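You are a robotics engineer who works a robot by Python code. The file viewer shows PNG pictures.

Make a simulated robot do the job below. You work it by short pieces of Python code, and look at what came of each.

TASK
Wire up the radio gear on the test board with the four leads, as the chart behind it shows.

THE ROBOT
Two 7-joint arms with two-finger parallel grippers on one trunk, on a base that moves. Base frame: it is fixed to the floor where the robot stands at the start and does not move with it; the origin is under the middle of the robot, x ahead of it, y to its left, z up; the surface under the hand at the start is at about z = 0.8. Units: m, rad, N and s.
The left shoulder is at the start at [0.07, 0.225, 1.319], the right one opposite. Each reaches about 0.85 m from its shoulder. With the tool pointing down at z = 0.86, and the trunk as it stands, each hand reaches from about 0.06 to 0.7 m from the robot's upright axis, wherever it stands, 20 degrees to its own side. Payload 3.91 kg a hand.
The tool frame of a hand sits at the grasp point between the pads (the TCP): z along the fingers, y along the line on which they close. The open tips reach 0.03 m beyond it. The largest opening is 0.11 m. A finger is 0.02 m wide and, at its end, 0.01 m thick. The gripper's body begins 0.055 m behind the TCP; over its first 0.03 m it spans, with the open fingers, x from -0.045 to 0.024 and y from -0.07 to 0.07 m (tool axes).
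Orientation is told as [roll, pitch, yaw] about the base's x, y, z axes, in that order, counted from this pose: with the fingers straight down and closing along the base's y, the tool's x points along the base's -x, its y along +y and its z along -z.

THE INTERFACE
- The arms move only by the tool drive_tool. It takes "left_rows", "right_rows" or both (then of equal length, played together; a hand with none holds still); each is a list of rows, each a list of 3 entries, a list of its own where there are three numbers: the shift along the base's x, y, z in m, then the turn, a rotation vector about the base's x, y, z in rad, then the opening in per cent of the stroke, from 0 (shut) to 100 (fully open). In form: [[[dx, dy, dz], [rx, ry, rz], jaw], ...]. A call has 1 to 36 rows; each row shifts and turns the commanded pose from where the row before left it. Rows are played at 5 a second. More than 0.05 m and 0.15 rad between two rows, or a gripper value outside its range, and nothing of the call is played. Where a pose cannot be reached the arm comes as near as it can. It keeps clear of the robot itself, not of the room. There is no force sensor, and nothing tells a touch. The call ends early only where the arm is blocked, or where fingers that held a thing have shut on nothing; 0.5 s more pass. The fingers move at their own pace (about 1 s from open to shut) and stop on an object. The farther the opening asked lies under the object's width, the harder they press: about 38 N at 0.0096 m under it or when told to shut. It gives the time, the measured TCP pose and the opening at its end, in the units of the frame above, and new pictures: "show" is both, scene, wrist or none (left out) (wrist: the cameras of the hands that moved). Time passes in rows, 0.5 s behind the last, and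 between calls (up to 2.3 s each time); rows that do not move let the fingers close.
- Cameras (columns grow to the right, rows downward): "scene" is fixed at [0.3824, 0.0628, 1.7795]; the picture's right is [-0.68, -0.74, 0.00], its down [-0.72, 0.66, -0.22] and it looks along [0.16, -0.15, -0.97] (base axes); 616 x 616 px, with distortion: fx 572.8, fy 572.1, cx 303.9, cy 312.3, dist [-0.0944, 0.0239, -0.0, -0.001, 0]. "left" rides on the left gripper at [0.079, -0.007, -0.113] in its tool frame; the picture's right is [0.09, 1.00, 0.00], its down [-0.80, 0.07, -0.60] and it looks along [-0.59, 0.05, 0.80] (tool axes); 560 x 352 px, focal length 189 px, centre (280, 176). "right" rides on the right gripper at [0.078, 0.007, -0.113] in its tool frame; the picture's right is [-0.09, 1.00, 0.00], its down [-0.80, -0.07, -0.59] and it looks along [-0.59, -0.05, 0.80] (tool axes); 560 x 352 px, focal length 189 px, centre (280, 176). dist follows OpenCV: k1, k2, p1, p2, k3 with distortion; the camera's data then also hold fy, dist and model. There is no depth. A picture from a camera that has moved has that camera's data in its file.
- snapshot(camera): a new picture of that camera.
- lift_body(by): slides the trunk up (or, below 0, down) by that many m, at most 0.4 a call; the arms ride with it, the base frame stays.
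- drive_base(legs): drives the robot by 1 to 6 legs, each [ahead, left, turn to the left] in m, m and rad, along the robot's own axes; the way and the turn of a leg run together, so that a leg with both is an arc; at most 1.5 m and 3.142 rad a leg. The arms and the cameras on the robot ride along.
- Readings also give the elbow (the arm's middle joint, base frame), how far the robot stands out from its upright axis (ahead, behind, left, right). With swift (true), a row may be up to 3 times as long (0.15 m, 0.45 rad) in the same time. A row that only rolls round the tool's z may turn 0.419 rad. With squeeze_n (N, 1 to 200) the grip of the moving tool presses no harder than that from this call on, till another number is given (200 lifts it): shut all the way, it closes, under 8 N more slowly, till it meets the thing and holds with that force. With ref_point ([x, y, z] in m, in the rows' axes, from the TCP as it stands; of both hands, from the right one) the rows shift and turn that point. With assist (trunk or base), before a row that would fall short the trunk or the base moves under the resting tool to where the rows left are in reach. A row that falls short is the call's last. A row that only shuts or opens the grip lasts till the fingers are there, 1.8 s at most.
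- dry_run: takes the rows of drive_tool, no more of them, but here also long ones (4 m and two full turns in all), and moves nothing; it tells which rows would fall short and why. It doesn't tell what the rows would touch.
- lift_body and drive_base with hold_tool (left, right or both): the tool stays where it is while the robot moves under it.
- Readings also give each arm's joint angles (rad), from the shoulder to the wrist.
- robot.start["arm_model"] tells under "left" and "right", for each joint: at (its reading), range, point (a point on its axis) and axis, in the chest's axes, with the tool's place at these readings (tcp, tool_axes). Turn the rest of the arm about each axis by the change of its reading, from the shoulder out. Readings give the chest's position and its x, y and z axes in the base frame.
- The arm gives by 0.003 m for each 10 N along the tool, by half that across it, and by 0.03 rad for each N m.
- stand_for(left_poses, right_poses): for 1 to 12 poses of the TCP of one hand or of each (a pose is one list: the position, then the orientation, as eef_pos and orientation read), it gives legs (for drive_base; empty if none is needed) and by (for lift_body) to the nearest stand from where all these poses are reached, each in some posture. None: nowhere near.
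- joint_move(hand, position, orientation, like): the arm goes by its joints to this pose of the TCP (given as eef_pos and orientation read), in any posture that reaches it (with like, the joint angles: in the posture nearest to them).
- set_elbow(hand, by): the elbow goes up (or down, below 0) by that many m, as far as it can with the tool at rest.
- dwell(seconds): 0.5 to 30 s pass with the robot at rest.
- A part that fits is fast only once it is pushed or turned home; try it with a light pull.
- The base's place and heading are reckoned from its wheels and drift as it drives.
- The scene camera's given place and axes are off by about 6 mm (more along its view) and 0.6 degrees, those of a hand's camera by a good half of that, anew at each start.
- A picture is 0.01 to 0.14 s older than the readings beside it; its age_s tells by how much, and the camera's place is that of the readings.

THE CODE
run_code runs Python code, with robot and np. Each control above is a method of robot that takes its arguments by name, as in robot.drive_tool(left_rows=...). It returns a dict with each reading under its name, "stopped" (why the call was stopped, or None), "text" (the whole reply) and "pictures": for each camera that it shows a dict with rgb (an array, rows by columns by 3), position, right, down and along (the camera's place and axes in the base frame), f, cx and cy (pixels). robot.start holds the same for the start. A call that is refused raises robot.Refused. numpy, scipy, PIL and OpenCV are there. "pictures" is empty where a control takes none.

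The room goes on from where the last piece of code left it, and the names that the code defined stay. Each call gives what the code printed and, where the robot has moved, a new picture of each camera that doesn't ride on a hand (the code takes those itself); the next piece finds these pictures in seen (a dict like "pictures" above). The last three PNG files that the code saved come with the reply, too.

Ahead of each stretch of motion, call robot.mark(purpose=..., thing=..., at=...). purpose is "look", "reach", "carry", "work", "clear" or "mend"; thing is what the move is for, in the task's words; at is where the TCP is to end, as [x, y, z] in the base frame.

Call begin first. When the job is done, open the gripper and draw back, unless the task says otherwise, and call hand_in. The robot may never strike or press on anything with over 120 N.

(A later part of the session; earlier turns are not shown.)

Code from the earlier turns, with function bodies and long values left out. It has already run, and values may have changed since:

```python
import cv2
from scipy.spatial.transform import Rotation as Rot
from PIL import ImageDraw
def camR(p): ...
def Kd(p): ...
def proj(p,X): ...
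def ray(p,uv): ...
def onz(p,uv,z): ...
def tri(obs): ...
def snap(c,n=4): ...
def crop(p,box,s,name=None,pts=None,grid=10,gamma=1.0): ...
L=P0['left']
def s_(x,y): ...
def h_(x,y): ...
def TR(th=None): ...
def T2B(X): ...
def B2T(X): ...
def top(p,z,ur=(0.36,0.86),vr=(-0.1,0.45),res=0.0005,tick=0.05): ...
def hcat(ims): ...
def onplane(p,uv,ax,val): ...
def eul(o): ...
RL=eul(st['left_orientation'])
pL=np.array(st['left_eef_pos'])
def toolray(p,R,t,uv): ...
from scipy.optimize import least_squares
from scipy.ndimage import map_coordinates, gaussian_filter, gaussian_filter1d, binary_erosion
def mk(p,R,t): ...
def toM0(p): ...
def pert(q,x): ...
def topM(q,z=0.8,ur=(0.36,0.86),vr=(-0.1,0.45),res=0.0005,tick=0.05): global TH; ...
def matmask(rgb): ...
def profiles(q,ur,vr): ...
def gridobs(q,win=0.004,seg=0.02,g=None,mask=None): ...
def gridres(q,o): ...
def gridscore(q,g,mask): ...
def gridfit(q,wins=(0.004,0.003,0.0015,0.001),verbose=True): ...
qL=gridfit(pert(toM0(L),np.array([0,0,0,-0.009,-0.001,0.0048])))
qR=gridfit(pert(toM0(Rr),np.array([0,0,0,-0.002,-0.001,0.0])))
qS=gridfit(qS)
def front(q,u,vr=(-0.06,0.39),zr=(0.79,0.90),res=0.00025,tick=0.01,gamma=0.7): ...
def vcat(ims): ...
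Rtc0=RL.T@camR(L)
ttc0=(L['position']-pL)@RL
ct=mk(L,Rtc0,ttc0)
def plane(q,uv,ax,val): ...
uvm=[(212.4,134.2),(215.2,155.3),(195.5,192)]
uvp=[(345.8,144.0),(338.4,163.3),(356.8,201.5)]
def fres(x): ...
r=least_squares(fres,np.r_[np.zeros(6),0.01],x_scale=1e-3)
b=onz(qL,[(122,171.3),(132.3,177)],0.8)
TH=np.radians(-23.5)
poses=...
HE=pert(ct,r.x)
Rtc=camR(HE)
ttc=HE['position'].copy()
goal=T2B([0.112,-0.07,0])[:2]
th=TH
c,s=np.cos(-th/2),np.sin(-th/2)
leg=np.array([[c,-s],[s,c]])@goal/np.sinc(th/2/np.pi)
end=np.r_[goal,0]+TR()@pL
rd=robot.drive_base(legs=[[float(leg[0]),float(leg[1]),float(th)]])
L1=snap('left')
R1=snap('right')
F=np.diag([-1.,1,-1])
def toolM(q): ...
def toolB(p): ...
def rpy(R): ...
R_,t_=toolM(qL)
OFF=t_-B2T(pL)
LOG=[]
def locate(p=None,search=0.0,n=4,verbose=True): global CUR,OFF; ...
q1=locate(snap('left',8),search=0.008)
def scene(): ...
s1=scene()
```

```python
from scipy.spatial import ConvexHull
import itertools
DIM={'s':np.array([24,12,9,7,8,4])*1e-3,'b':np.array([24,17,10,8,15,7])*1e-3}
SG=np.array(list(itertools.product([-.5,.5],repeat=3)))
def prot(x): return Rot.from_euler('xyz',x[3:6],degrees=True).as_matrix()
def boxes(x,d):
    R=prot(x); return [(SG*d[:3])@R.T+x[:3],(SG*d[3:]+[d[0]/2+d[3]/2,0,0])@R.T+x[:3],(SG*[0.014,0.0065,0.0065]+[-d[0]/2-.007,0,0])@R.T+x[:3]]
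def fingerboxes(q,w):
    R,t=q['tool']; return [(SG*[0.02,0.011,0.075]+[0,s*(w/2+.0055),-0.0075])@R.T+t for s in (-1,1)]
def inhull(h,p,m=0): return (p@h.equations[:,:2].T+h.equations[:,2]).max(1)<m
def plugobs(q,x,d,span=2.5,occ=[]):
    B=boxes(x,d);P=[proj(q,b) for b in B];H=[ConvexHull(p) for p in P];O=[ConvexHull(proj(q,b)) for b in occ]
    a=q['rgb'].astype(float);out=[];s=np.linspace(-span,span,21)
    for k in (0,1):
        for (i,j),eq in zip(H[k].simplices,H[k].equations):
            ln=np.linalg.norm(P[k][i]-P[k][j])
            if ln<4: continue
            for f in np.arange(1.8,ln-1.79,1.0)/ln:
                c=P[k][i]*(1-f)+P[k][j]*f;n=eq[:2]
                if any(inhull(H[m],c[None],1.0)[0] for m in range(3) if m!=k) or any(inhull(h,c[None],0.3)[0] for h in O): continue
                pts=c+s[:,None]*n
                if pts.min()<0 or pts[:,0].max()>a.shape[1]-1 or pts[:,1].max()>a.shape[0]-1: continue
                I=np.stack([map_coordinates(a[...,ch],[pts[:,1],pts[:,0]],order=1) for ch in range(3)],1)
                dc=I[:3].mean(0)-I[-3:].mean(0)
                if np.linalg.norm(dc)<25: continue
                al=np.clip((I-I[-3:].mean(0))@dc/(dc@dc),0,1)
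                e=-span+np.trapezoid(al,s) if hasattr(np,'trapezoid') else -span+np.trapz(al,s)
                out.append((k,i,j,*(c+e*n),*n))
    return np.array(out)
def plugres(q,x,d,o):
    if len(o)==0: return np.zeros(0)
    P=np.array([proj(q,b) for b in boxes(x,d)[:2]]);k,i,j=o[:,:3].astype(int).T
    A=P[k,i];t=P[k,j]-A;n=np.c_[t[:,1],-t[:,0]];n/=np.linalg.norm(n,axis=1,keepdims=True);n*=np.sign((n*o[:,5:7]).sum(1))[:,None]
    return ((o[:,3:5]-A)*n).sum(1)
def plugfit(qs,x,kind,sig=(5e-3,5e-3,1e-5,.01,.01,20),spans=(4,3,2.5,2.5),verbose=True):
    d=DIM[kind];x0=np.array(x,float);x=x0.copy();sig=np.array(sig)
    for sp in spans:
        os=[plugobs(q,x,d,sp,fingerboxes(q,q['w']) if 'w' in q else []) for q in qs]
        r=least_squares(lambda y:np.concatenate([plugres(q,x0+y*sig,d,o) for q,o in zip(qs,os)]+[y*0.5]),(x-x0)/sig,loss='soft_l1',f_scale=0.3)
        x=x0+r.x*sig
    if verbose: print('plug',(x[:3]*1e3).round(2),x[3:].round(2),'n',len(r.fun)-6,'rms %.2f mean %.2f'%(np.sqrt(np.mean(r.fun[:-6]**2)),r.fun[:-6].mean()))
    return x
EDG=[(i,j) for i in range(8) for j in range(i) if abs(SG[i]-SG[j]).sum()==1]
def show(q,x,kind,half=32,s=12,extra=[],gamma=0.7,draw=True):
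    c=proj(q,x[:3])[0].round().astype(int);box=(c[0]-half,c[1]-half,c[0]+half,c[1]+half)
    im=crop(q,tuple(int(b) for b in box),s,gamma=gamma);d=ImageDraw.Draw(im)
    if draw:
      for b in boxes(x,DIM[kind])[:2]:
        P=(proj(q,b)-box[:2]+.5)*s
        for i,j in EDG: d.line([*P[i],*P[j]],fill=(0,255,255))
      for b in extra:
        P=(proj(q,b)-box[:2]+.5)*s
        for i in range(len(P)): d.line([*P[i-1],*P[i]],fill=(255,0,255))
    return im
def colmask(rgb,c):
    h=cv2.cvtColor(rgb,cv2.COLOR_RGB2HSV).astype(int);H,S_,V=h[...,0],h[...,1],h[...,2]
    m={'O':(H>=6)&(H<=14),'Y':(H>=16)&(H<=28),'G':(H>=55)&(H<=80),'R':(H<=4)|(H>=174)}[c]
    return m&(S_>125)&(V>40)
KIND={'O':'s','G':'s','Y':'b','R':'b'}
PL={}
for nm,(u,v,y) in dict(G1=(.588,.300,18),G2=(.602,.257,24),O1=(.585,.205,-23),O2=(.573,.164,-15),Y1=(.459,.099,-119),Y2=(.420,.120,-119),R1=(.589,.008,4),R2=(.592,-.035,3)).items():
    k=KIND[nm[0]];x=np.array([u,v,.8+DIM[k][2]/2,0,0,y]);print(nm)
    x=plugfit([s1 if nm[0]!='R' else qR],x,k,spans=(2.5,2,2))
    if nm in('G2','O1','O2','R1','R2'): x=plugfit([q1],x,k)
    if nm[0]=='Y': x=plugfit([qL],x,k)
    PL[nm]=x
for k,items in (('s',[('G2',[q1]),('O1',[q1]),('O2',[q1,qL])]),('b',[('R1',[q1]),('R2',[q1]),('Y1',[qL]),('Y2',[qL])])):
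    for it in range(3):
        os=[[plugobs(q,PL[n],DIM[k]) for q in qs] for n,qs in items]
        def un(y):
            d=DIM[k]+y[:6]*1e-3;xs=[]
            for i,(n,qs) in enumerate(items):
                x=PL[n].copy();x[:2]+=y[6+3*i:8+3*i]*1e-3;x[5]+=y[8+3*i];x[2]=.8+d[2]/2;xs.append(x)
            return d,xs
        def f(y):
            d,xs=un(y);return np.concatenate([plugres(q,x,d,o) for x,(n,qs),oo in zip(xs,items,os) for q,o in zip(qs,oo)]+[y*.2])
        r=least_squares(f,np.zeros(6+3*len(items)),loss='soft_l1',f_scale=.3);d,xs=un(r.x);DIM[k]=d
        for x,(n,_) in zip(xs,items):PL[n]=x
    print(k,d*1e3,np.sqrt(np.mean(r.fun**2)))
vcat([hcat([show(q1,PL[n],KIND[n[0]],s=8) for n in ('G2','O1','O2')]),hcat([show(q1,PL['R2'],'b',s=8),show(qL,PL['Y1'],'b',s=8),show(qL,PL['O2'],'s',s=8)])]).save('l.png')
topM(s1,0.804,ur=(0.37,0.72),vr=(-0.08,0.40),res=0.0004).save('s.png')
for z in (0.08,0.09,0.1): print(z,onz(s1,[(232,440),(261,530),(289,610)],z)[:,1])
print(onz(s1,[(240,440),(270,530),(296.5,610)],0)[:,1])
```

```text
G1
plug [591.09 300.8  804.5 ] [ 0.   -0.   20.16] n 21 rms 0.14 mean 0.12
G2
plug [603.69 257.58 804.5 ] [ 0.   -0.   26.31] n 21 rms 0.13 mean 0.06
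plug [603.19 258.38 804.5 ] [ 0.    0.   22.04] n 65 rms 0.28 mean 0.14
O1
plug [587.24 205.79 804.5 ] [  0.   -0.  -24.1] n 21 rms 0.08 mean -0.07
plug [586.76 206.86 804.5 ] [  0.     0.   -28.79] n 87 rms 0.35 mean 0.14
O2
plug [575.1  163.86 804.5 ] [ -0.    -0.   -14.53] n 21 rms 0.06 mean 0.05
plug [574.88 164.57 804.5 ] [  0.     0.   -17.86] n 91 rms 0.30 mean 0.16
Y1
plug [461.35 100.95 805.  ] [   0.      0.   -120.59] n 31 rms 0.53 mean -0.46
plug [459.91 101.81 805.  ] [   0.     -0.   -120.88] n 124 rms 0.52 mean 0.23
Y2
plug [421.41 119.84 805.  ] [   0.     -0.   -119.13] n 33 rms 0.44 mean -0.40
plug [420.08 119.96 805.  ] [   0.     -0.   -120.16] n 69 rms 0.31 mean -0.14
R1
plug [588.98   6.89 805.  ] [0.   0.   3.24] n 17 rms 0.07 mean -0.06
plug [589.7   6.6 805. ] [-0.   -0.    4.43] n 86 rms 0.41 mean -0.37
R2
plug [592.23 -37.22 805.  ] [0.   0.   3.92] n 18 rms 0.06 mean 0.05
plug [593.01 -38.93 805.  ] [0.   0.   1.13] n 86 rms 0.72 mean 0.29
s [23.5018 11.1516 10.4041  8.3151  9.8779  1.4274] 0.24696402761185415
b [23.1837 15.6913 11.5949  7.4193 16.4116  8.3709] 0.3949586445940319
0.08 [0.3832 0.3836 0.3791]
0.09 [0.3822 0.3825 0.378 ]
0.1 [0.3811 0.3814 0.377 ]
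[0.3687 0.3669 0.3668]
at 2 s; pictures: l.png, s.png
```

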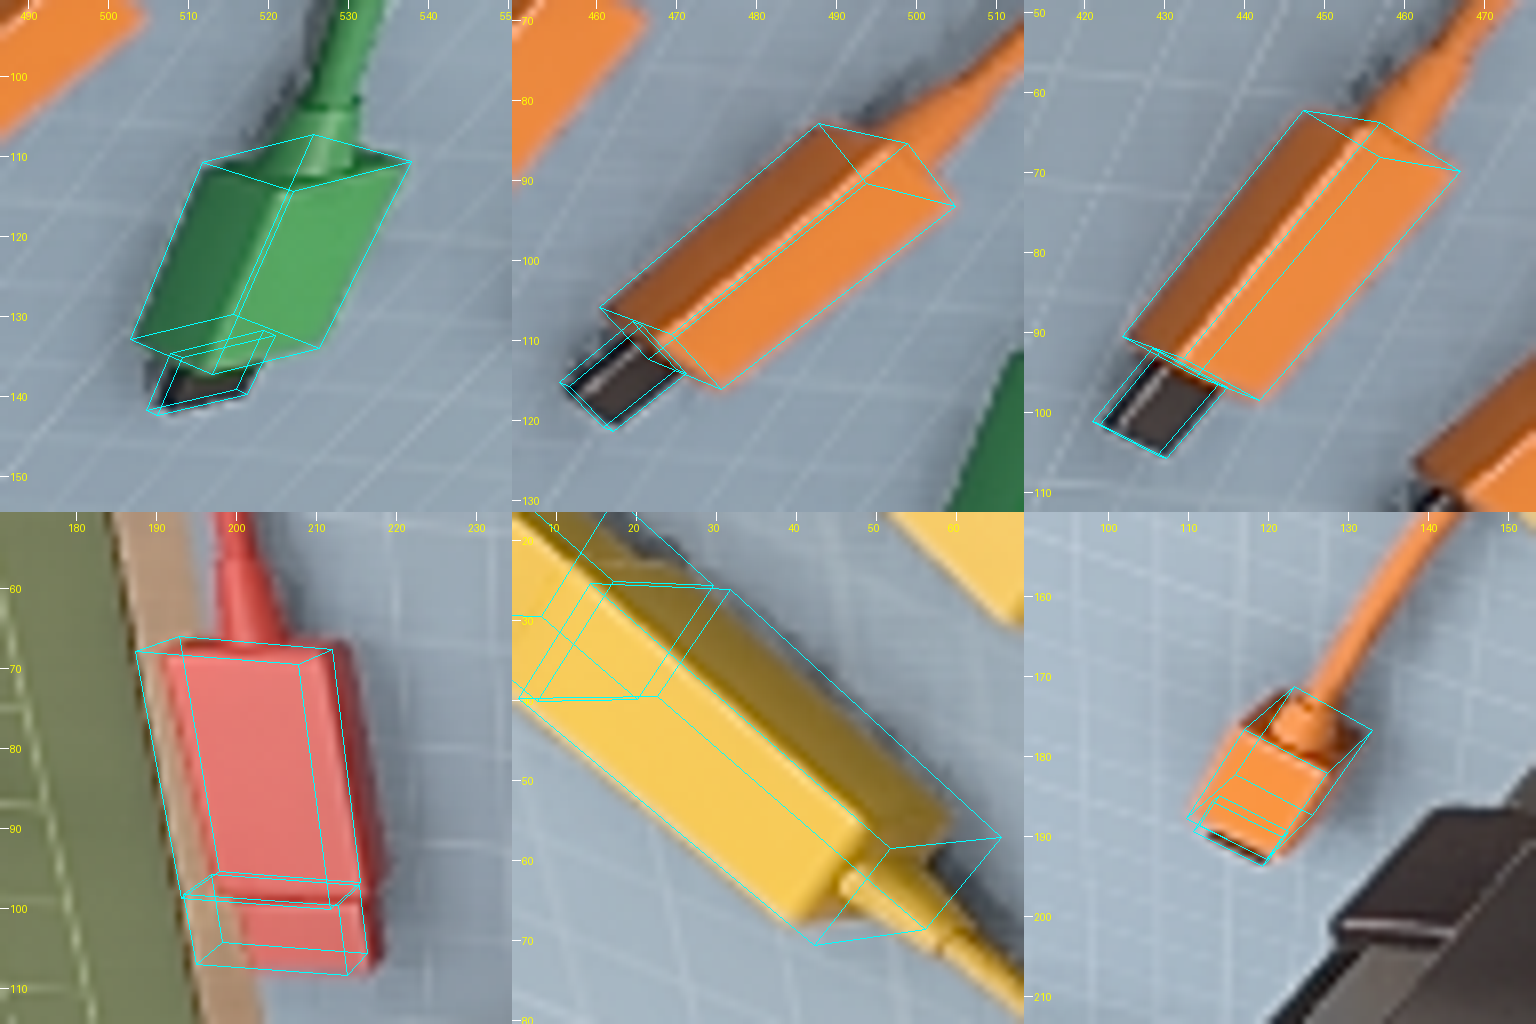

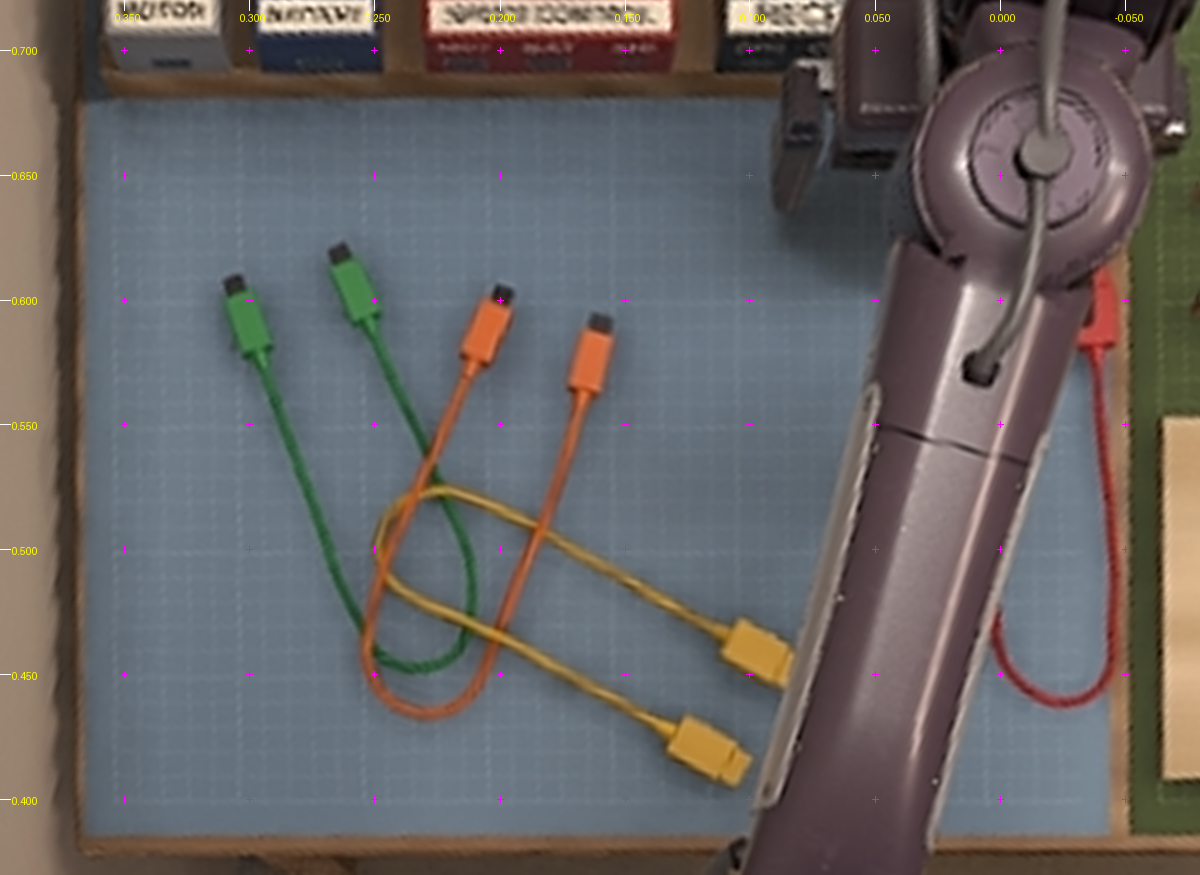

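```python
def cp(pts,off,s): return np.array(pts,float)/s+np.array(off)-.5
C={'O2':cp([(410,198),(522,257),(275,547),(170,497),(335,177),(105,463),(157,610),(95,580),(76,570)],(415,45),10),
'O1':cp([(828,413),(909,485),(612,722),(527,662),(740,380),(462,620),(480,767),(435,728),(414,715)],(415,45),10),
'G2':cp([(1075,700),(1231,665),(1125,888),(968,925),(975,672),(887,882),(1030,957),(933,978),(903,960)],(415,45),10)}
def mp(d):
    L_,W,H,l,w,h=d/2
    return np.array([[-L_,-W,H],[-L_,W,H],[L_,W,H],[L_,-W,H],[-L_,-W,-H],[L_,-W,-H],[L_+2*l,w,h],[L_+2*l,-w,h],[L_+2*l,-w,-h]])
for n in C:
    def f(y):
        x=np.r_[y[:3]*1e-3,y[3:6]];d=y[6:]*1e-3
        return np.r_[(proj(q1,mp(d)@prot(x).T+x[:3])-C[n]).ravel(),(boxes(x,d)[0][:,2].min()-.8)*1e4]
    r=least_squares(f,np.r_[PL[n][:3]*1e3,0.1,0.1,PL[n][5],24,12,9,7,8,3]);print(n,r.x.round(1),r.fun.std().round(2))
def plugobs(q,x,d,span=2.5,occ=[]):
    B=boxes(x,d);P=[proj(q,b) for b in B];H=[ConvexHull(p) for p in P];O=[ConvexHull(proj(q,b)) for b in occ]
    a=q['rgb'].astype(float);out=[];s=np.linspace(-span,span,21)
    c=proj(q,x[:3]+[0,0,d[2]/2])[0];col=a[int(np.clip(round(c[1]),0,a.shape[0]-1)),int(np.clip(round(c[0]),0,a.shape[1]-1))]
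    w=col-col.mean();w/=np.linalg.norm(w)+1e-6
    G=[a@w,(-a.mean(2) if d[1]<0.0145 else a@w)]
    for k in (0,1):
        for (i,j),eq in zip(H[k].simplices,H[k].equations):
            ln=np.linalg.norm(P[k][i]-P[k][j])
            if ln<4: continue
            for f in np.arange(1.8,ln-1.79,1.0)/ln:
                c=P[k][i]*(1-f)+P[k][j]*f;n=eq[:2]
                if any(inhull(H[m],c[None],1.0)[0] for m in range(3) if m!=k and not(k==0 and m==1 and d[1]<0.0145)) or any(inhull(h,c[None],-0.7)[0] for h in O): continue
                pts=c+s[:,None]*n
                if pts.min()<0 or pts[:,0].max()>a.shape[1]-1 or pts[:,1].max()>a.shape[0]-1: continue
                I=map_coordinates(G[k],[pts[:,1],pts[:,0]],order=1)
                dc=I[:3].mean()-I[-3:].mean()
                if dc<18: continue
                al=np.clip((I-I[-3:].mean())/dc,0,1)
                e=-span+((al[1:]+al[:-1])/2*np.diff(s)).sum()
                out.append((k,i,j,*(c+e*n),*n))
    return np.array(out)
DIM={'s':np.array([24,12,9,8,8,3])*1e-3,'b':np.array([24,17,10,8,14,7])*1e-3}
for n in ('R1','R2'): PL[n]=plugfit([q1],[.5895,.0068,.805,0,0,4] if n=='R1' else [.5925,-.0372,.805,0,0,4],'b')
for n in ('Y1','Y2'): PL[n][2]=.805;PL[n]=plugfit([qL],PL[n],'b',sig=(5e-3,5e-3,3e-4,3,3,20))
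for n in ('G2','O1','O2'): PL[n][2]=.8045;PL[n]=plugfit([q1,s1]+([qL] if n=='O2' else []),PL[n],'s',sig=(5e-3,5e-3,1e-3,5,5,20),spans=(2.5,2.5,2))
vcat([hcat([show(q1,PL[n],KIND[n[0]],s=8) for n in ('G2','O1','O2')]),hcat([show(q1,PL['R2'],'b',s=8),show(qL,PL['Y1'],'b',s=8),show(qL,PL['O2'],'s',s=8)])]).save('l.png')
```

```text
O2 [574.5 164.3 805.2  -5.1   2.6 -14.9  23.6  12.9   8.3   7.9   7.9   2.5] 0.15
O1 [586.3 206.  805.8  -2.3   5.5 -22.3  23.6  12.7   8.8   7.8   7.7   2.7] 0.15
G2 [603.  258.2 804.7   1.3  -0.   21.5  22.6  12.3   9.1   8.3   8.3   3.4] 0.21
plug [589.71   6.7  805.  ] [-0.   -0.    4.39] n 85 rms 0.22 mean -0.20
plug [592.96 -37.5  805.  ] [-0.    0.    4.99] n 89 rms 0.38 mean -0.35
plug [459.48  98.28 804.61] [  -9.45    2.81 -117.03] n 120 rms 0.22 mean -0.06
plug [420.53 119.64 804.97] [ -12.46   -5.35 -124.23] n 70 rms 0.11 mean -0.02
plug [603.06 257.56 805.27] [ 0.64  2.9  25.39] n 105 rms 0.11 mean -0.02
plug [586.08 206.04 805.6 ] [  2.41   7.64 -20.85] n 132 rms 0.16 mean 0.03
plug [574.31 163.87 805.64] [ -0.79   2.36 -15.47] n 173 rms 0.16 mean 0.04
at 2 s; pictures: l.png
```

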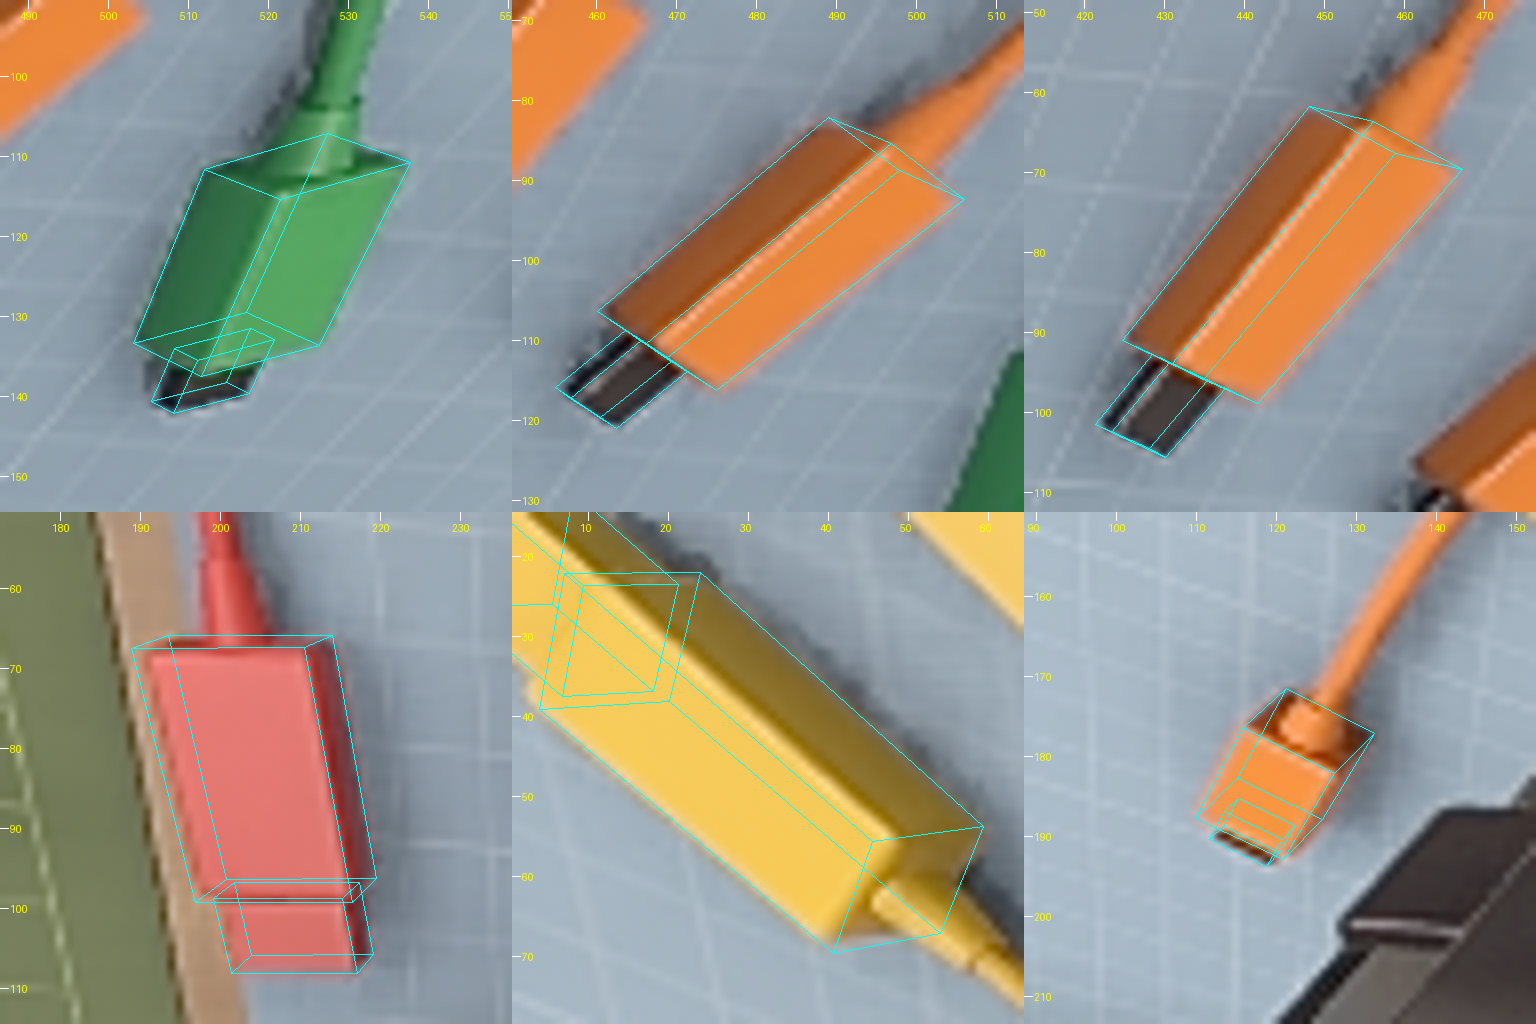

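```python
from scipy.interpolate import PchipInterpolator, CubicSpline
def M2B(t): return [float(x) for x in T2B(np.array(t[:3])-OFF)]
def here():
    R,t=CUR['tool']; return np.r_[t,rpy(R)]
JAW=100.
def mkrows(wps,jaw=None,vmax=0.032,wmax=0.14,start=None,nmin=1,jawfrac=(0,0.6)):
    W=np.array([here() if start is None else start]+[list(w) for w in wps],float)
    d=np.maximum(np.linalg.norm(np.diff(W[:,:3],axis=0),axis=1)/vmax,np.radians(np.linalg.norm(np.diff(W[:,3:],axis=0),axis=1))/wmax)+1e-6
    s=np.r_[0,np.cumsum(d)];f=PchipInterpolator(s,W);D=f(np.linspace(0,s[-1],600))
    if len(W)>2:
        pad=150;E=np.r_[2*D[0]-D[pad:0:-1],D,2*D[-1]-D[-2:-pad-2:-1]];D=gaussian_filter1d(E,min(35,600*0.2/s[-1]),axis=0)[pad:-pad]
    c=np.r_[0,np.cumsum(np.maximum(np.linalg.norm(np.diff(D[:,:3],axis=0),axis=1)/vmax,np.radians(np.linalg.norm(np.diff(D[:,3:],axis=0),axis=1))/wmax)+1e-9)]
    n=nmin
    while True:
        k=np.arange(n);w=np.minimum(1,np.minimum((k+.7)/2.2,(n-k-.4)/2.6))
        if w.sum()>=c[-1]: break
        n+=1
    cs=np.r_[0,np.cumsum(w)]/w.sum()*c[-1];Q=np.stack([np.interp(cs,c,D[:,i]) for i in range(6)],1)
    Rs=Rot.from_euler('xyz',Q[:,3:],degrees=True);rows=[]
    for i in range(n):
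        j=JAW if jaw is None else JAW+(jaw-JAW)*float(np.clip(((i+1)/n-jawfrac[0])/(jawfrac[1]-jawfrac[0]),0,1))
        rows.append([T2B(Q[i+1,:3]-Q[i,:3]).tolist(),T2B((Rs[i+1]*Rs[i].inv()).as_rotvec()).tolist(),float(j)])
    return rows,Q
CMD=None
def play(rows,**k):
    global JAW,rd
    for i in range(0,len(rows),36):
        rd=robot.drive_tool(left_rows=rows[i:i+36],**k);JAW=rows[min(i+35,len(rows)-1)][2]
        if rd['stopped']: print('STOPPED',rd['text']);break
    print('rows',len(rows),'t',rd['time_s'],'M~',((B2T(rd['left_eef_pos'])+OFF)*1e3).round(1),'w',rd['left_width'],'elbow',B2T(rd['left_elbow']).round(3),'q',rd['left_joint angles'],'chest',rd['chest position'][2])
    return rd
def go(wps,jaw=None,**k): return play(mkrows(wps,jaw,**k)[0])
def pc(mm): return mm/110*100
def grasp_pose(x,tip=0.0015,back=0.002):
    a=np.radians(x[5]);return np.array([x[0]-back*np.cos(a),x[1]-back*np.sin(a),0.83+tip,0,0,x[5]])
def up(p,h): p=np.array(p,float);p[2]+=h;return p
def full(q,name='l.png'): crop(q,(0,0,560,352),3,name,grid=50,gamma=0.8)
g=grasp_pose(PL['O2'])
robot.mark(purpose='reach',thing='orange lead, right plug',at=M2B(g))
go([up(g,0.016)],jaw=pc(30),jawfrac=(0,0.01))
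q=locate();q['w']=rd['left_width']
x=plugfit([q,q1,qL],PL['O2'],'s',sig=(5e-3,5e-3,1e-3,5,5,20),spans=(2.5,2.5,2))
full(q);show(q,x,'s',half=45,s=12).save('r.png')
```

```text
rows 7 t 5.5 M~ [576.  146.2 850.9] w 0.03 elbow [0.249 0.134 1.025] q [0.157, -0.082, 0.269, 1.517, -1.033, -1.709, 0.539] chest 1.3195
n 397 sd px 0.140 inl 0.95 dpos mm [ 2.7702  1.1053 -0.4598] drot deg [-0.0343  0.0978 -0.2129] sig mm [0.0584 0.0461 0.0246]
tool M [577.83 147.37 850.18] rpy [ -0.07   0.   -13.21] | read rpy [ -0.01  -0.09 -13.  ] OFF [ -1.64 -11.47   3.17]
plug [574.29 163.96 805.62] [ -1.31   2.73 -15.13] n 192 rms 0.16 mean 0.02
at 5 s; pictures: scene, l.png, r.png
```

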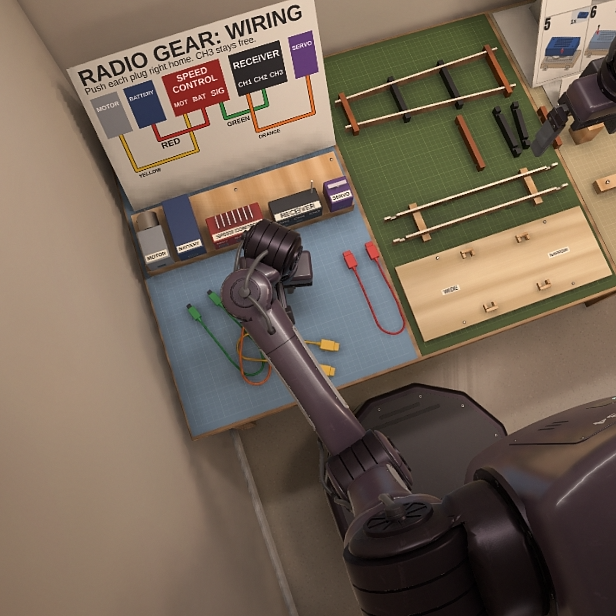

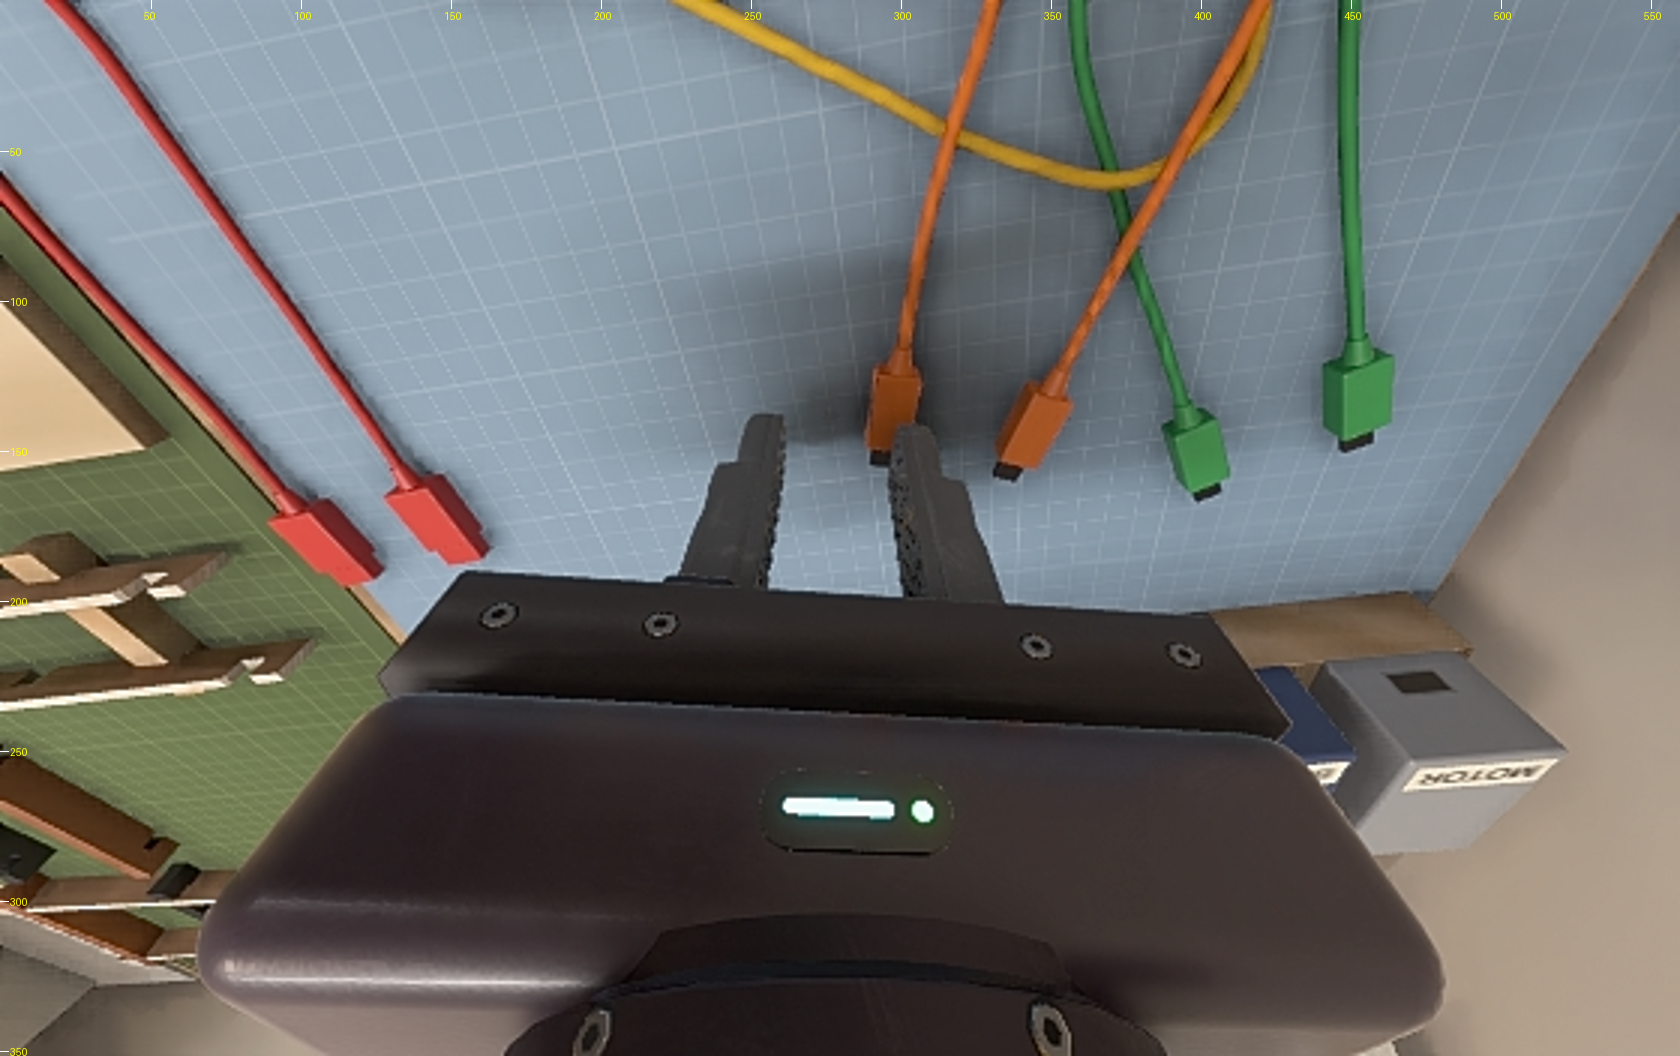

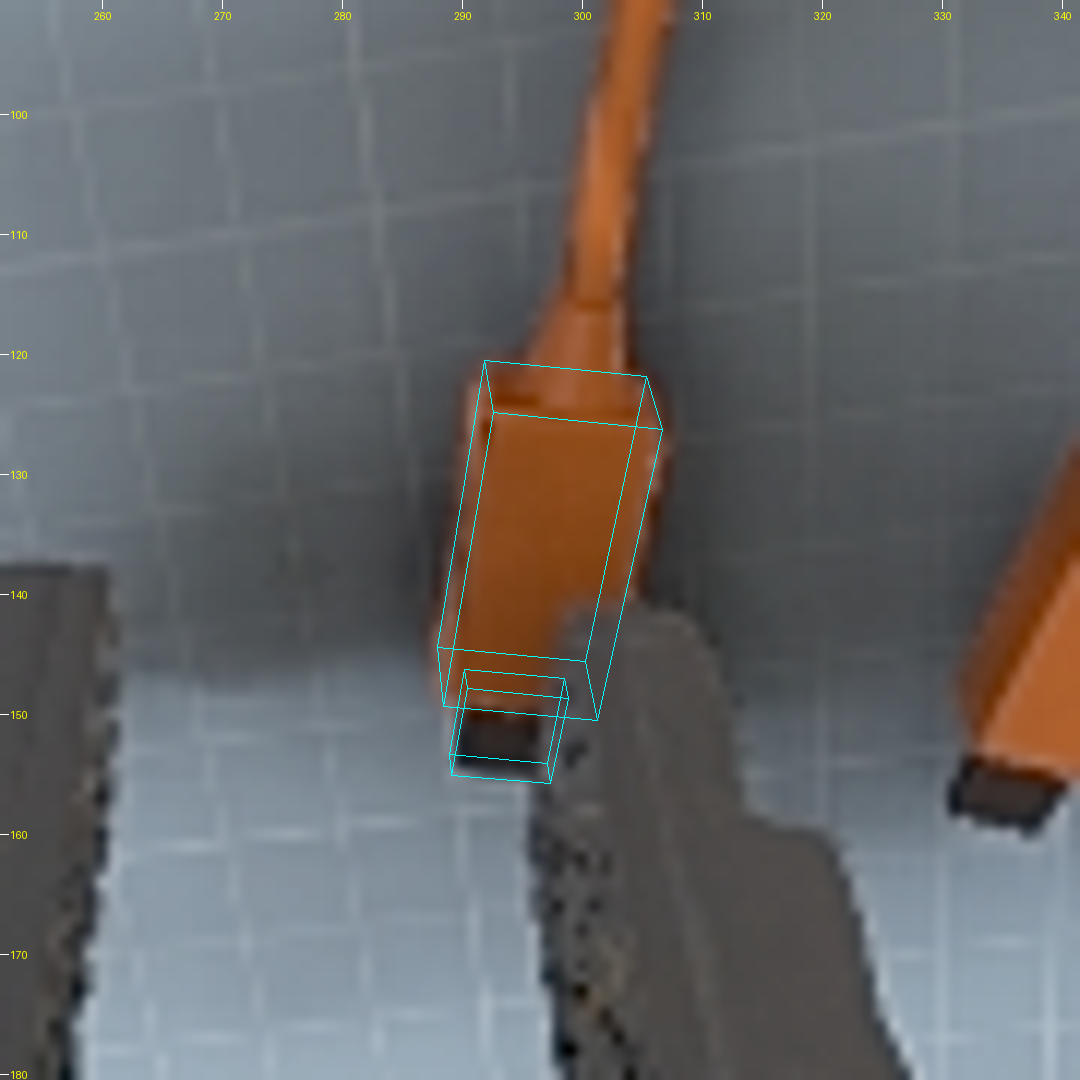

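```python
print(rd['text'])
R_,t_=q1['tool'];rows,Q=mkrows([up(g,0.016)],start=np.r_[t_,rpy(R_)]);print(Q,g)
```

```text
time_s: 5.5
left_eef_pos: [0.5952, -0.0861, 0.8471]
left_orientation: [0.001, -0.001, -0.641]
left_width: 0.03
left_joint angles: [0.157, -0.082, 0.269, 1.517, -1.033, -1.709, 0.539]
left_elbow: [0.2815, 0.024, 1.025]
left hand out of reach, approached as far as the arm can: row 6 (row 6: the arm would meet the robot's body; short by 0.014 m and 0.017 rad)
right_eef_pos: [0.4185, -0.5003, 1.1112]
right_orientation: [0.001, 0.003, -0.408]
right_width: 0.1101
right_joint angles: [-0.717, 2.55, 0.607, 1.923, -0.965, 0.504, 2.717]
right_elbow: [0.1523, -0.5582, 1.5004]
left joints allow a turn about the tool's z of: [0.0, -4.363]
trunk travel left (down, up): [-0.814, 0.126]
robot x, y, heading: [0.0724, -0.1068, -0.402]
stands out: [0.522, 0.265, 0.332, 0.462]
chest position: [0.0785, -0.1106, 1.3195]
chest axes: [[0.9184, -0.3955, -0.0037], [0.3956, 0.9184, 0.0005], [0.0033, -0.0019, 1.0]]
[[  0.634    0.0286   0.8672   0.0308   0.2267   0.1335]
 [  0.63     0.0373   0.8659   0.0288   0.2121  -0.8723]
 [  0.6204   0.0586   0.8628   0.024    0.1766  -3.3151]
 [  0.6079   0.0861   0.8588   0.0178   0.1307  -6.4763]
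 [  0.5954   0.1136   0.8549   0.0115   0.0848  -9.6375]
 [  0.583    0.1411   0.8509   0.0053   0.0389 -12.7988]
 [  0.5753   0.1581   0.8484   0.0014   0.0106 -14.7442]
 [  0.5724   0.1644   0.8475   0.       0.     -15.4737]] [  0.5724   0.1644   0.8315   0.       0.     -15.4737]
at 5 s; pictures: none, as the robot has not moved
```

```python
AM=robot.start['arm_model']['left']
def fk(qj):
    R=np.eye(3);t=np.zeros(3);pts=[]
    for i in range(7):
        p=np.array(AM['point'][i]);a=np.array(AM['axis'][i]);a/=np.linalg.norm(a)
        pts.append(R@p+t);Ri=Rot.from_rotvec(a*(qj[i]-AM['at'][i])).as_matrix()
        t=R@(p-Ri@p)+t;R=R@Ri
    return R@np.array(AM['tool_axes']).T,R@np.array(AM['tcp'])+t,np.array(pts)
def chestM(): return TR().T@np.array(rd['chest axes']).T,B2T(rd['chest position'])+OFF
def ikfam(pose,dz=0,du=0,dv=0,j5s=np.arange(-1.4,1.41,0.35)):
    Rc,tc=chestM();tc=tc+[du,dv,dz];Rt=Rot.from_euler('xyz',pose[3:],degrees=True).as_matrix()@F
    for j5 in j5s:
        def f(y):
            R,t,_=fk(np.r_[y[:4],j5,y[4:]]);return np.r_[Rc@t+tc-pose[:3],0.3*Rot.from_matrix(Rc@R@Rt.T).as_rotvec()]
        r=least_squares(f,[0.28,0.1,-0.25,1.39,-1.67,0.2+np.radians(pose[5])]);qj=np.r_[r.x[:4],j5,r.x[4:]]
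        P=fk(qj)[2]@Rc.T+tc;ok=all(a<=v<=b for v,(a,b) in zip(qj,AM['range']))
        print('  ',qj.round(2),'elbow',P[3].round(3),'j5pt',P[4].round(3),'ok' if ok and r.cost<1e-7 else 'X')
print(fk(rd['left_joint angles'])[2]@chestM()[0].T+chestM()[1])
for p in (g,[0.42,0.04,0.83,0,0,-106],[0.46,0.31,0.83,0,0,60],[0.665,0.327,0.87,0,0,0],[0.665,-0.008,0.87,0,0,0]):
    print(p);ikfam(np.array(p))
def dry(wps,**k):
    rows=mkrows(wps,vmax=k.pop('vmax',0.05),wmax=k.pop('wmax',0.25),**k)[0];r=robot.dry_run(left_rows=rows[:36]);print(len(rows),r['text']);return r
r=dry([g]);print(r.keys())
r=dry([[0.42,0.04,0.84,0,0,-106]])
```

```text
[[0.1787 0.0747 1.3228]
 [0.1785 0.1447 1.3228]
 [0.1925 0.1373 1.2343]
 [0.2444 0.1256 1.0301]
 [0.5205 0.1988 1.032 ]
 [0.5738 0.147  1.0427]
 [0.5741 0.147  0.9877]]
[  0.5724   0.1644   0.8315   0.       0.     -15.4737]
   [ 0.23  0.01  0.28  1.35 -1.4  -1.62  0.85] elbow [0.265 0.155 1.035] j5pt [0.54  0.232 1.018] ok
   [ 0.15 -0.01  0.25  1.45 -1.05 -1.63  0.53] elbow [0.244 0.147 1.029] j5pt [0.52  0.218 1.017] ok
   [ 0.1  -0.02  0.2   1.52 -0.7  -1.62  0.23] elbow [0.227 0.144 1.026] j5pt [0.507 0.2   1.018] ok
   [ 0.06 -0.01  0.13  1.56 -0.35 -1.62 -0.05] elbow [0.216 0.144 1.024] j5pt [0.499 0.181 1.018] ok
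   [ 0.05  0.    0.05  1.57  0.   -1.62 -0.32] elbow [0.212 0.146 1.024] j5pt [0.498 0.161 1.018] ok
   [ 0.06  0.02 -0.03  1.56  0.35 -1.62 -0.59] elbow [0.216 0.149 1.024] j5pt [0.501 0.141 1.018] ok
   [ 0.09  0.02 -0.11  1.52  0.7  -1.62 -0.87] elbow [0.226 0.15  1.026] j5pt [0.511 0.122 1.018] ok
   [ 0.15  0.03 -0.16  1.45  1.05 -1.63 -1.17] elbow [0.243 0.149 1.029] j5pt [0.526 0.106 1.017] ok
   [ 0.23  0.01 -0.19  1.35  1.4  -1.62 -1.49] elbow [0.266 0.144 1.035] j5pt [0.547 0.094 1.018] ok
[0.42, 0.04, 0.83, 0, 0, -106]
   [-0.25 -0.08 -0.04  1.84 -1.4  -1.66 -0.44] elbow [0.123 0.118 1.028] j5pt [0.408 0.114 1.013] ok
   [-0.31  0.   -0.12  1.9  -1.05 -1.61 -0.69] elbow [0.107 0.142 1.031] j5pt [0.391 0.109 1.017] ok
   [-0.35  0.06 -0.2   1.94 -0.7  -1.59 -0.94] elbow [0.095 0.159 1.034] j5pt [0.374 0.099 1.019] ok
   [-0.37  0.11 -0.29  1.96 -0.35 -1.58 -1.19] elbow [0.089 0.172 1.037] j5pt [0.361 0.086 1.019] ok
   [-0.36  0.15 -0.38  1.97  0.   -1.58 -1.44] elbow [0.09  0.183 1.038] j5pt [0.351 0.07  1.02 ] ok
   [-0.34  0.19 -0.48  1.96  0.35 -1.58 -1.69] elbow [0.097 0.191 1.037] j5pt [0.346 0.052 1.019] ok
   [-0.29  0.21 -0.58  1.94  0.7  -1.59 -1.94] elbow [0.111 0.196 1.034] j5pt [0.345 0.033 1.019] ok
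   [-0.21  0.22 -0.68  1.9   1.05 -1.61 -2.2 ] elbow [0.132 0.199 1.031] j5pt [0.35  0.015 1.017] ok
   [-0.11  0.24 -0.78  1.84  1.4  -1.66 -2.44] elbow [0.16  0.203 1.028] j5pt [ 0.358 -0.002  1.013] ok
[0.46, 0.31, 0.83, 0, 0, 60]
   [ 0.07 -0.11  0.88  1.63 -1.4  -1.7   1.57] elbow [0.212 0.128 1.025] j5pt [0.395 0.347 1.011] ok
   [-0.02 -0.11  0.79  1.7  -1.05 -1.65  1.3 ] elbow [0.188 0.125 1.023] j5pt [0.388 0.329 1.014] ok
   [-0.08 -0.12  0.7   1.75 -0.7  -1.63  1.03] elbow [0.169 0.122 1.023] j5pt [0.385 0.309 1.016] ok
   [-0.13 -0.11  0.61  1.78 -0.35 -1.62  0.77] elbow [0.156 0.123 1.024] j5pt [0.388 0.29  1.016] ok
   [-0.16 -0.09  0.52  1.79  0.   -1.61  0.52] elbow [0.149 0.127 1.024] j5pt [0.395 0.272 1.017] ok
   [-0.16 -0.06  0.43  1.78  0.35 -1.62  0.26] elbow [0.148 0.136 1.024] j5pt [0.407 0.257 1.016] ok
   [-0.14 -0.01  0.35  1.75  0.7  -1.63  0.  ] elbow [0.154 0.148 1.023] j5pt [0.422 0.245 1.016] ok
   [-0.11  0.04  0.27  1.7   1.05 -1.65 -0.27] elbow [0.165 0.162 1.023] j5pt [0.441 0.238 1.014] ok
   [-0.06  0.11  0.18  1.63  1.4  -1.7  -0.53] elbow [0.18  0.182 1.025] j5pt [0.461 0.236 1.011] ok
[0.665, 0.327, 0.87, 0, 0, 0]
   [ 0.79  0.59 -0.38  0.71 -1.4  -0.88  1.21] elbow [0.371 0.305 1.157] j5pt [0.643 0.381 1.11 ] X
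   [ 0.58  0.31  0.34  0.89 -1.05 -1.5   0.6 ] elbow [0.348 0.243 1.095] j5pt [0.603 0.369 1.065] ok
   [ 0.51  0.23  0.39  1.02 -0.7  -1.58  0.25] elbow [0.336 0.22  1.078] j5pt [0.592 0.345 1.06 ] ok
   [ 0.47  0.19  0.37  1.09 -0.35 -1.6  -0.06] elbow [0.329 0.208 1.07 ] j5pt [0.59  0.322 1.058] ok
   [ 0.46  0.17  0.32  1.11  0.   -1.6  -0.36] elbow [0.327 0.201 1.068] j5pt [0.595 0.301 1.057] ok
   [ 0.48  0.15  0.26  1.09  0.35 -1.6  -0.65] elbow [0.333 0.196 1.07 ] j5pt [0.605 0.281 1.058] ok
   [ 0.54  0.14  0.22  1.02  0.7  -1.58 -0.96] elbow [0.347 0.191 1.078] j5pt [0.622 0.266 1.06 ] ok
   [ 0.64  0.11  0.24  0.89  1.05 -1.5  -1.31] elbow [0.371 0.182 1.095] j5pt [0.646 0.255 1.065] ok
   [ 0.94 -0.03  0.86  0.71  1.4  -0.88 -1.93] elbow [0.429 0.151 1.157] j5pt [0.684 0.272 1.11 ] X
[0.665, -0.008, 0.87, 0, 0, 0]
   [ 0.82  0.04 -0.56  0.77 -1.4  -1.14  1.76] elbow [0.409 0.147 1.129] j5pt [0.678 0.059 1.091] ok
   [ 0.59 -0.09 -0.17  0.96 -1.05 -1.55  1.24] elbow [0.361 0.115 1.085] j5pt [0.64  0.063 1.062] ok
   [ 0.5  -0.12 -0.17  1.08 -0.7  -1.6   0.9 ] elbow [0.339 0.107 1.071] j5pt [0.618 0.051 1.058] ok
   [ 0.45 -0.12 -0.22  1.15 -0.35 -1.62  0.6 ] elbow [0.326 0.104 1.064] j5pt [0.603 0.034 1.056] ok
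   [ 0.43 -0.13 -0.28  1.17  0.   -1.62  0.3 ] elbow [0.321 0.1   1.062] j5pt [0.593 0.015 1.056] ok
   [ 0.45 -0.15 -0.34  1.15  0.35 -1.62  0.01] elbow [0.323 0.094 1.064] j5pt [ 0.59  -0.007  1.056] ok
   [ 0.48 -0.18 -0.37  1.08  0.7  -1.6  -0.29] elbow [0.331 0.084 1.071] j5pt [ 0.593 -0.029  1.058] ok
   [ 0.54 -0.25 -0.35  0.96  1.05 -1.55 -0.63] elbow [0.345 0.065 1.085] j5pt [ 0.604 -0.052  1.062] ok
   [ 0.69 -0.47  0.1   0.77  1.4  -1.14 -1.15] elbow [0.366 0.011 1.129] j5pt [ 0.637 -0.07   1.091] X
2 every row is in reach
dict_keys(['stopped', 'text', 'every row is in reach', 'pictures'])
9 left hand would fall short: row 1, 2, 3, 4, 5, 6, 7, 8, 9 (row 1: the arm would meet the robot's body; short by 0.007 m and 0.052 rad; another posture of the arm reaches the last pose; with assist the robot looks for a place from which the rows are in reach)
at 5 s; pictures: scene
```

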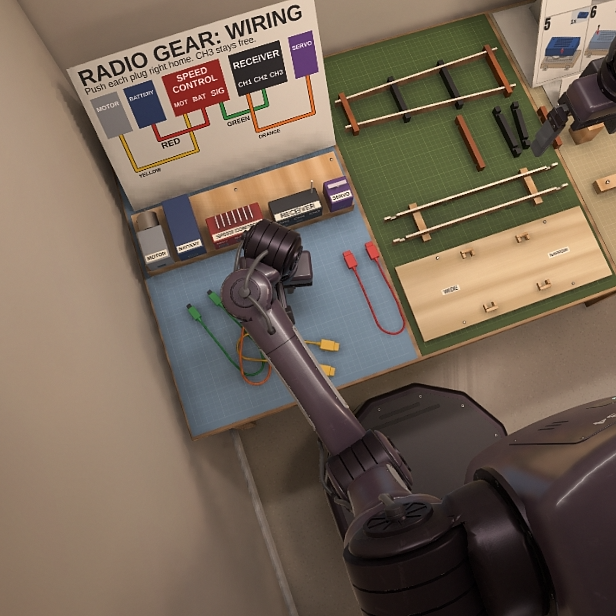

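```python
for dz in (0.06,):
  for p in (g,[0.42,0.04,0.83,0,0,-106],[0.45,0.1,0.87,0,0,-106],[0.48,0.31,0.83,0,0,60],[0.665,0.327,0.87,0,0,0],[0.665,-0.008,0.87,0,0,0],[0.59,-0.037,0.83,0,0,0]):
    print(dz,p);ikfam(np.array(p),dz=dz,j5s=[-1.2,-0.9,-0.6,-0.3,0])
dry([g,[0.665,-0.008,0.87,0,0,0]])
dry([g,[0.665,0.327,0.87,0,0,0]])
dry([g,[0.42,0.04,0.84,0,0,-106]])
```

```text
0.06 [  0.5724   0.1644   0.8315   0.       0.     -15.4737]
   [ 0.3   0.38 -0.29  1.18 -1.2  -1.1   1.07] elbow [0.28  0.251 1.12 ] j5pt [0.557 0.23  1.056] ok
   [ 0.16  0.17  0.02  1.27 -0.9  -1.36  0.57] elbow [0.244 0.196 1.094] j5pt [0.523 0.219 1.037] ok
   [ 0.1   0.09  0.07  1.34 -0.6  -1.42  0.24] elbow [0.229 0.174 1.088] j5pt [0.508 0.201 1.033] ok
   [ 0.07  0.04  0.07  1.37 -0.3  -1.44 -0.04] elbow [0.22  0.159 1.085] j5pt [0.5   0.181 1.031] ok
   [ 0.07  0.    0.05  1.38  0.   -1.45 -0.32] elbow [0.218 0.147 1.085] j5pt [0.498 0.161 1.031] ok
0.06 [0.42, 0.04, 0.83, 0, 0, -106]
   [ 0.01  0.42 -0.6   1.66 -1.2  -1.19 -0.04] elbow [0.199 0.256 1.104] j5pt [0.436 0.108 1.048] ok
   [-0.19  0.26 -0.37  1.71 -0.9  -1.36 -0.55] elbow [0.141 0.214 1.093] j5pt [0.401 0.111 1.036] ok
   [-0.27  0.21 -0.34  1.75 -0.6  -1.4  -0.87] elbow [0.118 0.2   1.094] j5pt [0.379 0.101 1.033] ok
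   [-0.32  0.18 -0.36  1.77 -0.3  -1.41 -1.16] elbow [0.104 0.19  1.095] j5pt [0.363 0.087 1.032] ok
   [-0.34  0.14 -0.39  1.78  0.   -1.41 -1.44] elbow [0.097 0.18  1.096] j5pt [0.352 0.07  1.032] ok
0.06 [0.45, 0.1, 0.87, 0, 0, -106]
   [-0.21  0.02  0.06  1.77 -1.2  -1.54 -0.71] elbow [0.135 0.151 1.085] j5pt [0.419 0.168 1.062] ok
   [-0.27  0.02  0.02  1.82 -0.9  -1.54 -0.97] elbow [0.118 0.151 1.088] j5pt [0.402 0.158 1.062] ok
   [-0.31  0.03 -0.03  1.85 -0.6  -1.53 -1.22] elbow [0.106 0.153 1.091] j5pt [0.39  0.144 1.063] ok
   [-0.34  0.04 -0.09  1.87 -0.3  -1.53 -1.45] elbow [0.098 0.156 1.093] j5pt [0.381 0.129 1.063] ok
   [-0.34  0.06 -0.16  1.88  0.   -1.53 -1.69] elbow [0.096 0.158 1.094] j5pt [0.376 0.112 1.063] ok
0.06 [0.48, 0.31, 0.83, 0, 0, 60]
   [-0.07  0.32  0.36  1.39 -1.2  -1.22  1.86] elbow [0.176 0.245 1.099] j5pt [0.432 0.361 1.046] ok
   [-0.08  0.12  0.52  1.47 -0.9  -1.39  1.42] elbow [0.171 0.19  1.086] j5pt [0.411 0.337 1.034] ok
   [-0.09  0.04  0.54  1.52 -0.6  -1.43  1.1 ] elbow [0.167 0.166 1.083] j5pt [0.406 0.314 1.03 ] ok
   [-0.1  -0.02  0.53  1.55 -0.3  -1.45  0.82] elbow [0.166 0.15  1.082] j5pt [0.407 0.293 1.029] ok
   [-0.09 -0.05  0.5   1.56  0.   -1.45  0.55] elbow [0.169 0.139 1.082] j5pt [0.415 0.274 1.029] ok
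0.06 [0.665, 0.327, 0.87, 0, 0, 0]
   [ 0.92  0.57 -0.88  0.5  -1.2  -0.48  1.21] elbow [0.393 0.295 1.234] j5pt [0.651 0.359 1.132] X
   [ 0.61  0.4   0.07  0.68 -0.9  -1.21  0.57] elbow [0.352 0.262 1.167] j5pt [0.606 0.365 1.086] ok
   [ 0.52  0.29  0.25  0.81 -0.6  -1.36  0.22] elbow [0.338 0.236 1.145] j5pt [0.593 0.343 1.076] ok
   [ 0.49  0.22  0.3   0.88 -0.3  -1.41 -0.08] elbow [0.333 0.217 1.135] j5pt [0.591 0.322 1.072] ok
   [ 0.49  0.17  0.31  0.9   0.   -1.42 -0.36] elbow [0.334 0.203 1.132] j5pt [0.595 0.301 1.071] ok
0.06 [0.665, -0.008, 0.87, 0, 0, 0]
   [ 0.99  0.06 -1.21  0.58 -1.2  -0.55  1.88] elbow [0.434 0.144 1.225] j5pt [0.676 0.029 1.125] X
   [ 0.65 -0.01 -0.41  0.77 -0.9  -1.27  1.22] elbow [0.374 0.134 1.155] j5pt [0.64  0.059 1.083] ok
   [ 0.54 -0.06 -0.3   0.89 -0.6  -1.39  0.88] elbow [0.349 0.121 1.136] j5pt [0.618 0.049 1.074] ok
   [ 0.48 -0.1  -0.28  0.95 -0.3  -1.43  0.58] elbow [0.334 0.11  1.128] j5pt [0.603 0.033 1.07 ] ok
   [ 0.46 -0.14 -0.28  0.97  0.   -1.44  0.3 ] elbow [0.327 0.098 1.125] j5pt [0.594 0.014 1.069] ok
0.06 [0.59, -0.037, 0.83, 0, 0, 0]
   [ 0.77  0.14 -1.12  0.89 -1.2  -0.76  1.99] elbow [0.394 0.168 1.174] j5pt [0.612 0.01  1.081] X
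   [ 0.45  0.03 -0.55  0.99 -0.9  -1.25  1.36] elbow [0.324 0.145 1.119] j5pt [0.575 0.033 1.044] ok
   [ 0.34 -0.02 -0.44  1.08 -0.6  -1.36  1.01] elbow [0.294 0.13  1.106] j5pt [0.551 0.025 1.036] ok
   [ 0.28 -0.06 -0.41  1.13 -0.3  -1.4   0.7 ] elbow [0.277 0.118 1.1  ] j5pt [0.534 0.011 1.033] ok
   [ 0.24 -0.11 -0.41  1.14  0.   -1.41  0.42] elbow [0.268 0.105 1.099] j5pt [ 0.522 -0.007  1.032] ok
7 every row is in reach
7 every row is in reach
9 left hand would fall short: row 3 (row 3: the arm would meet the robot's body; short by 0.012 m and 0.122 rad; another posture of the arm reaches the last pose; with assist the robot looks for a place from which the rows are in reach)
at 5 s; pictures: scene
```

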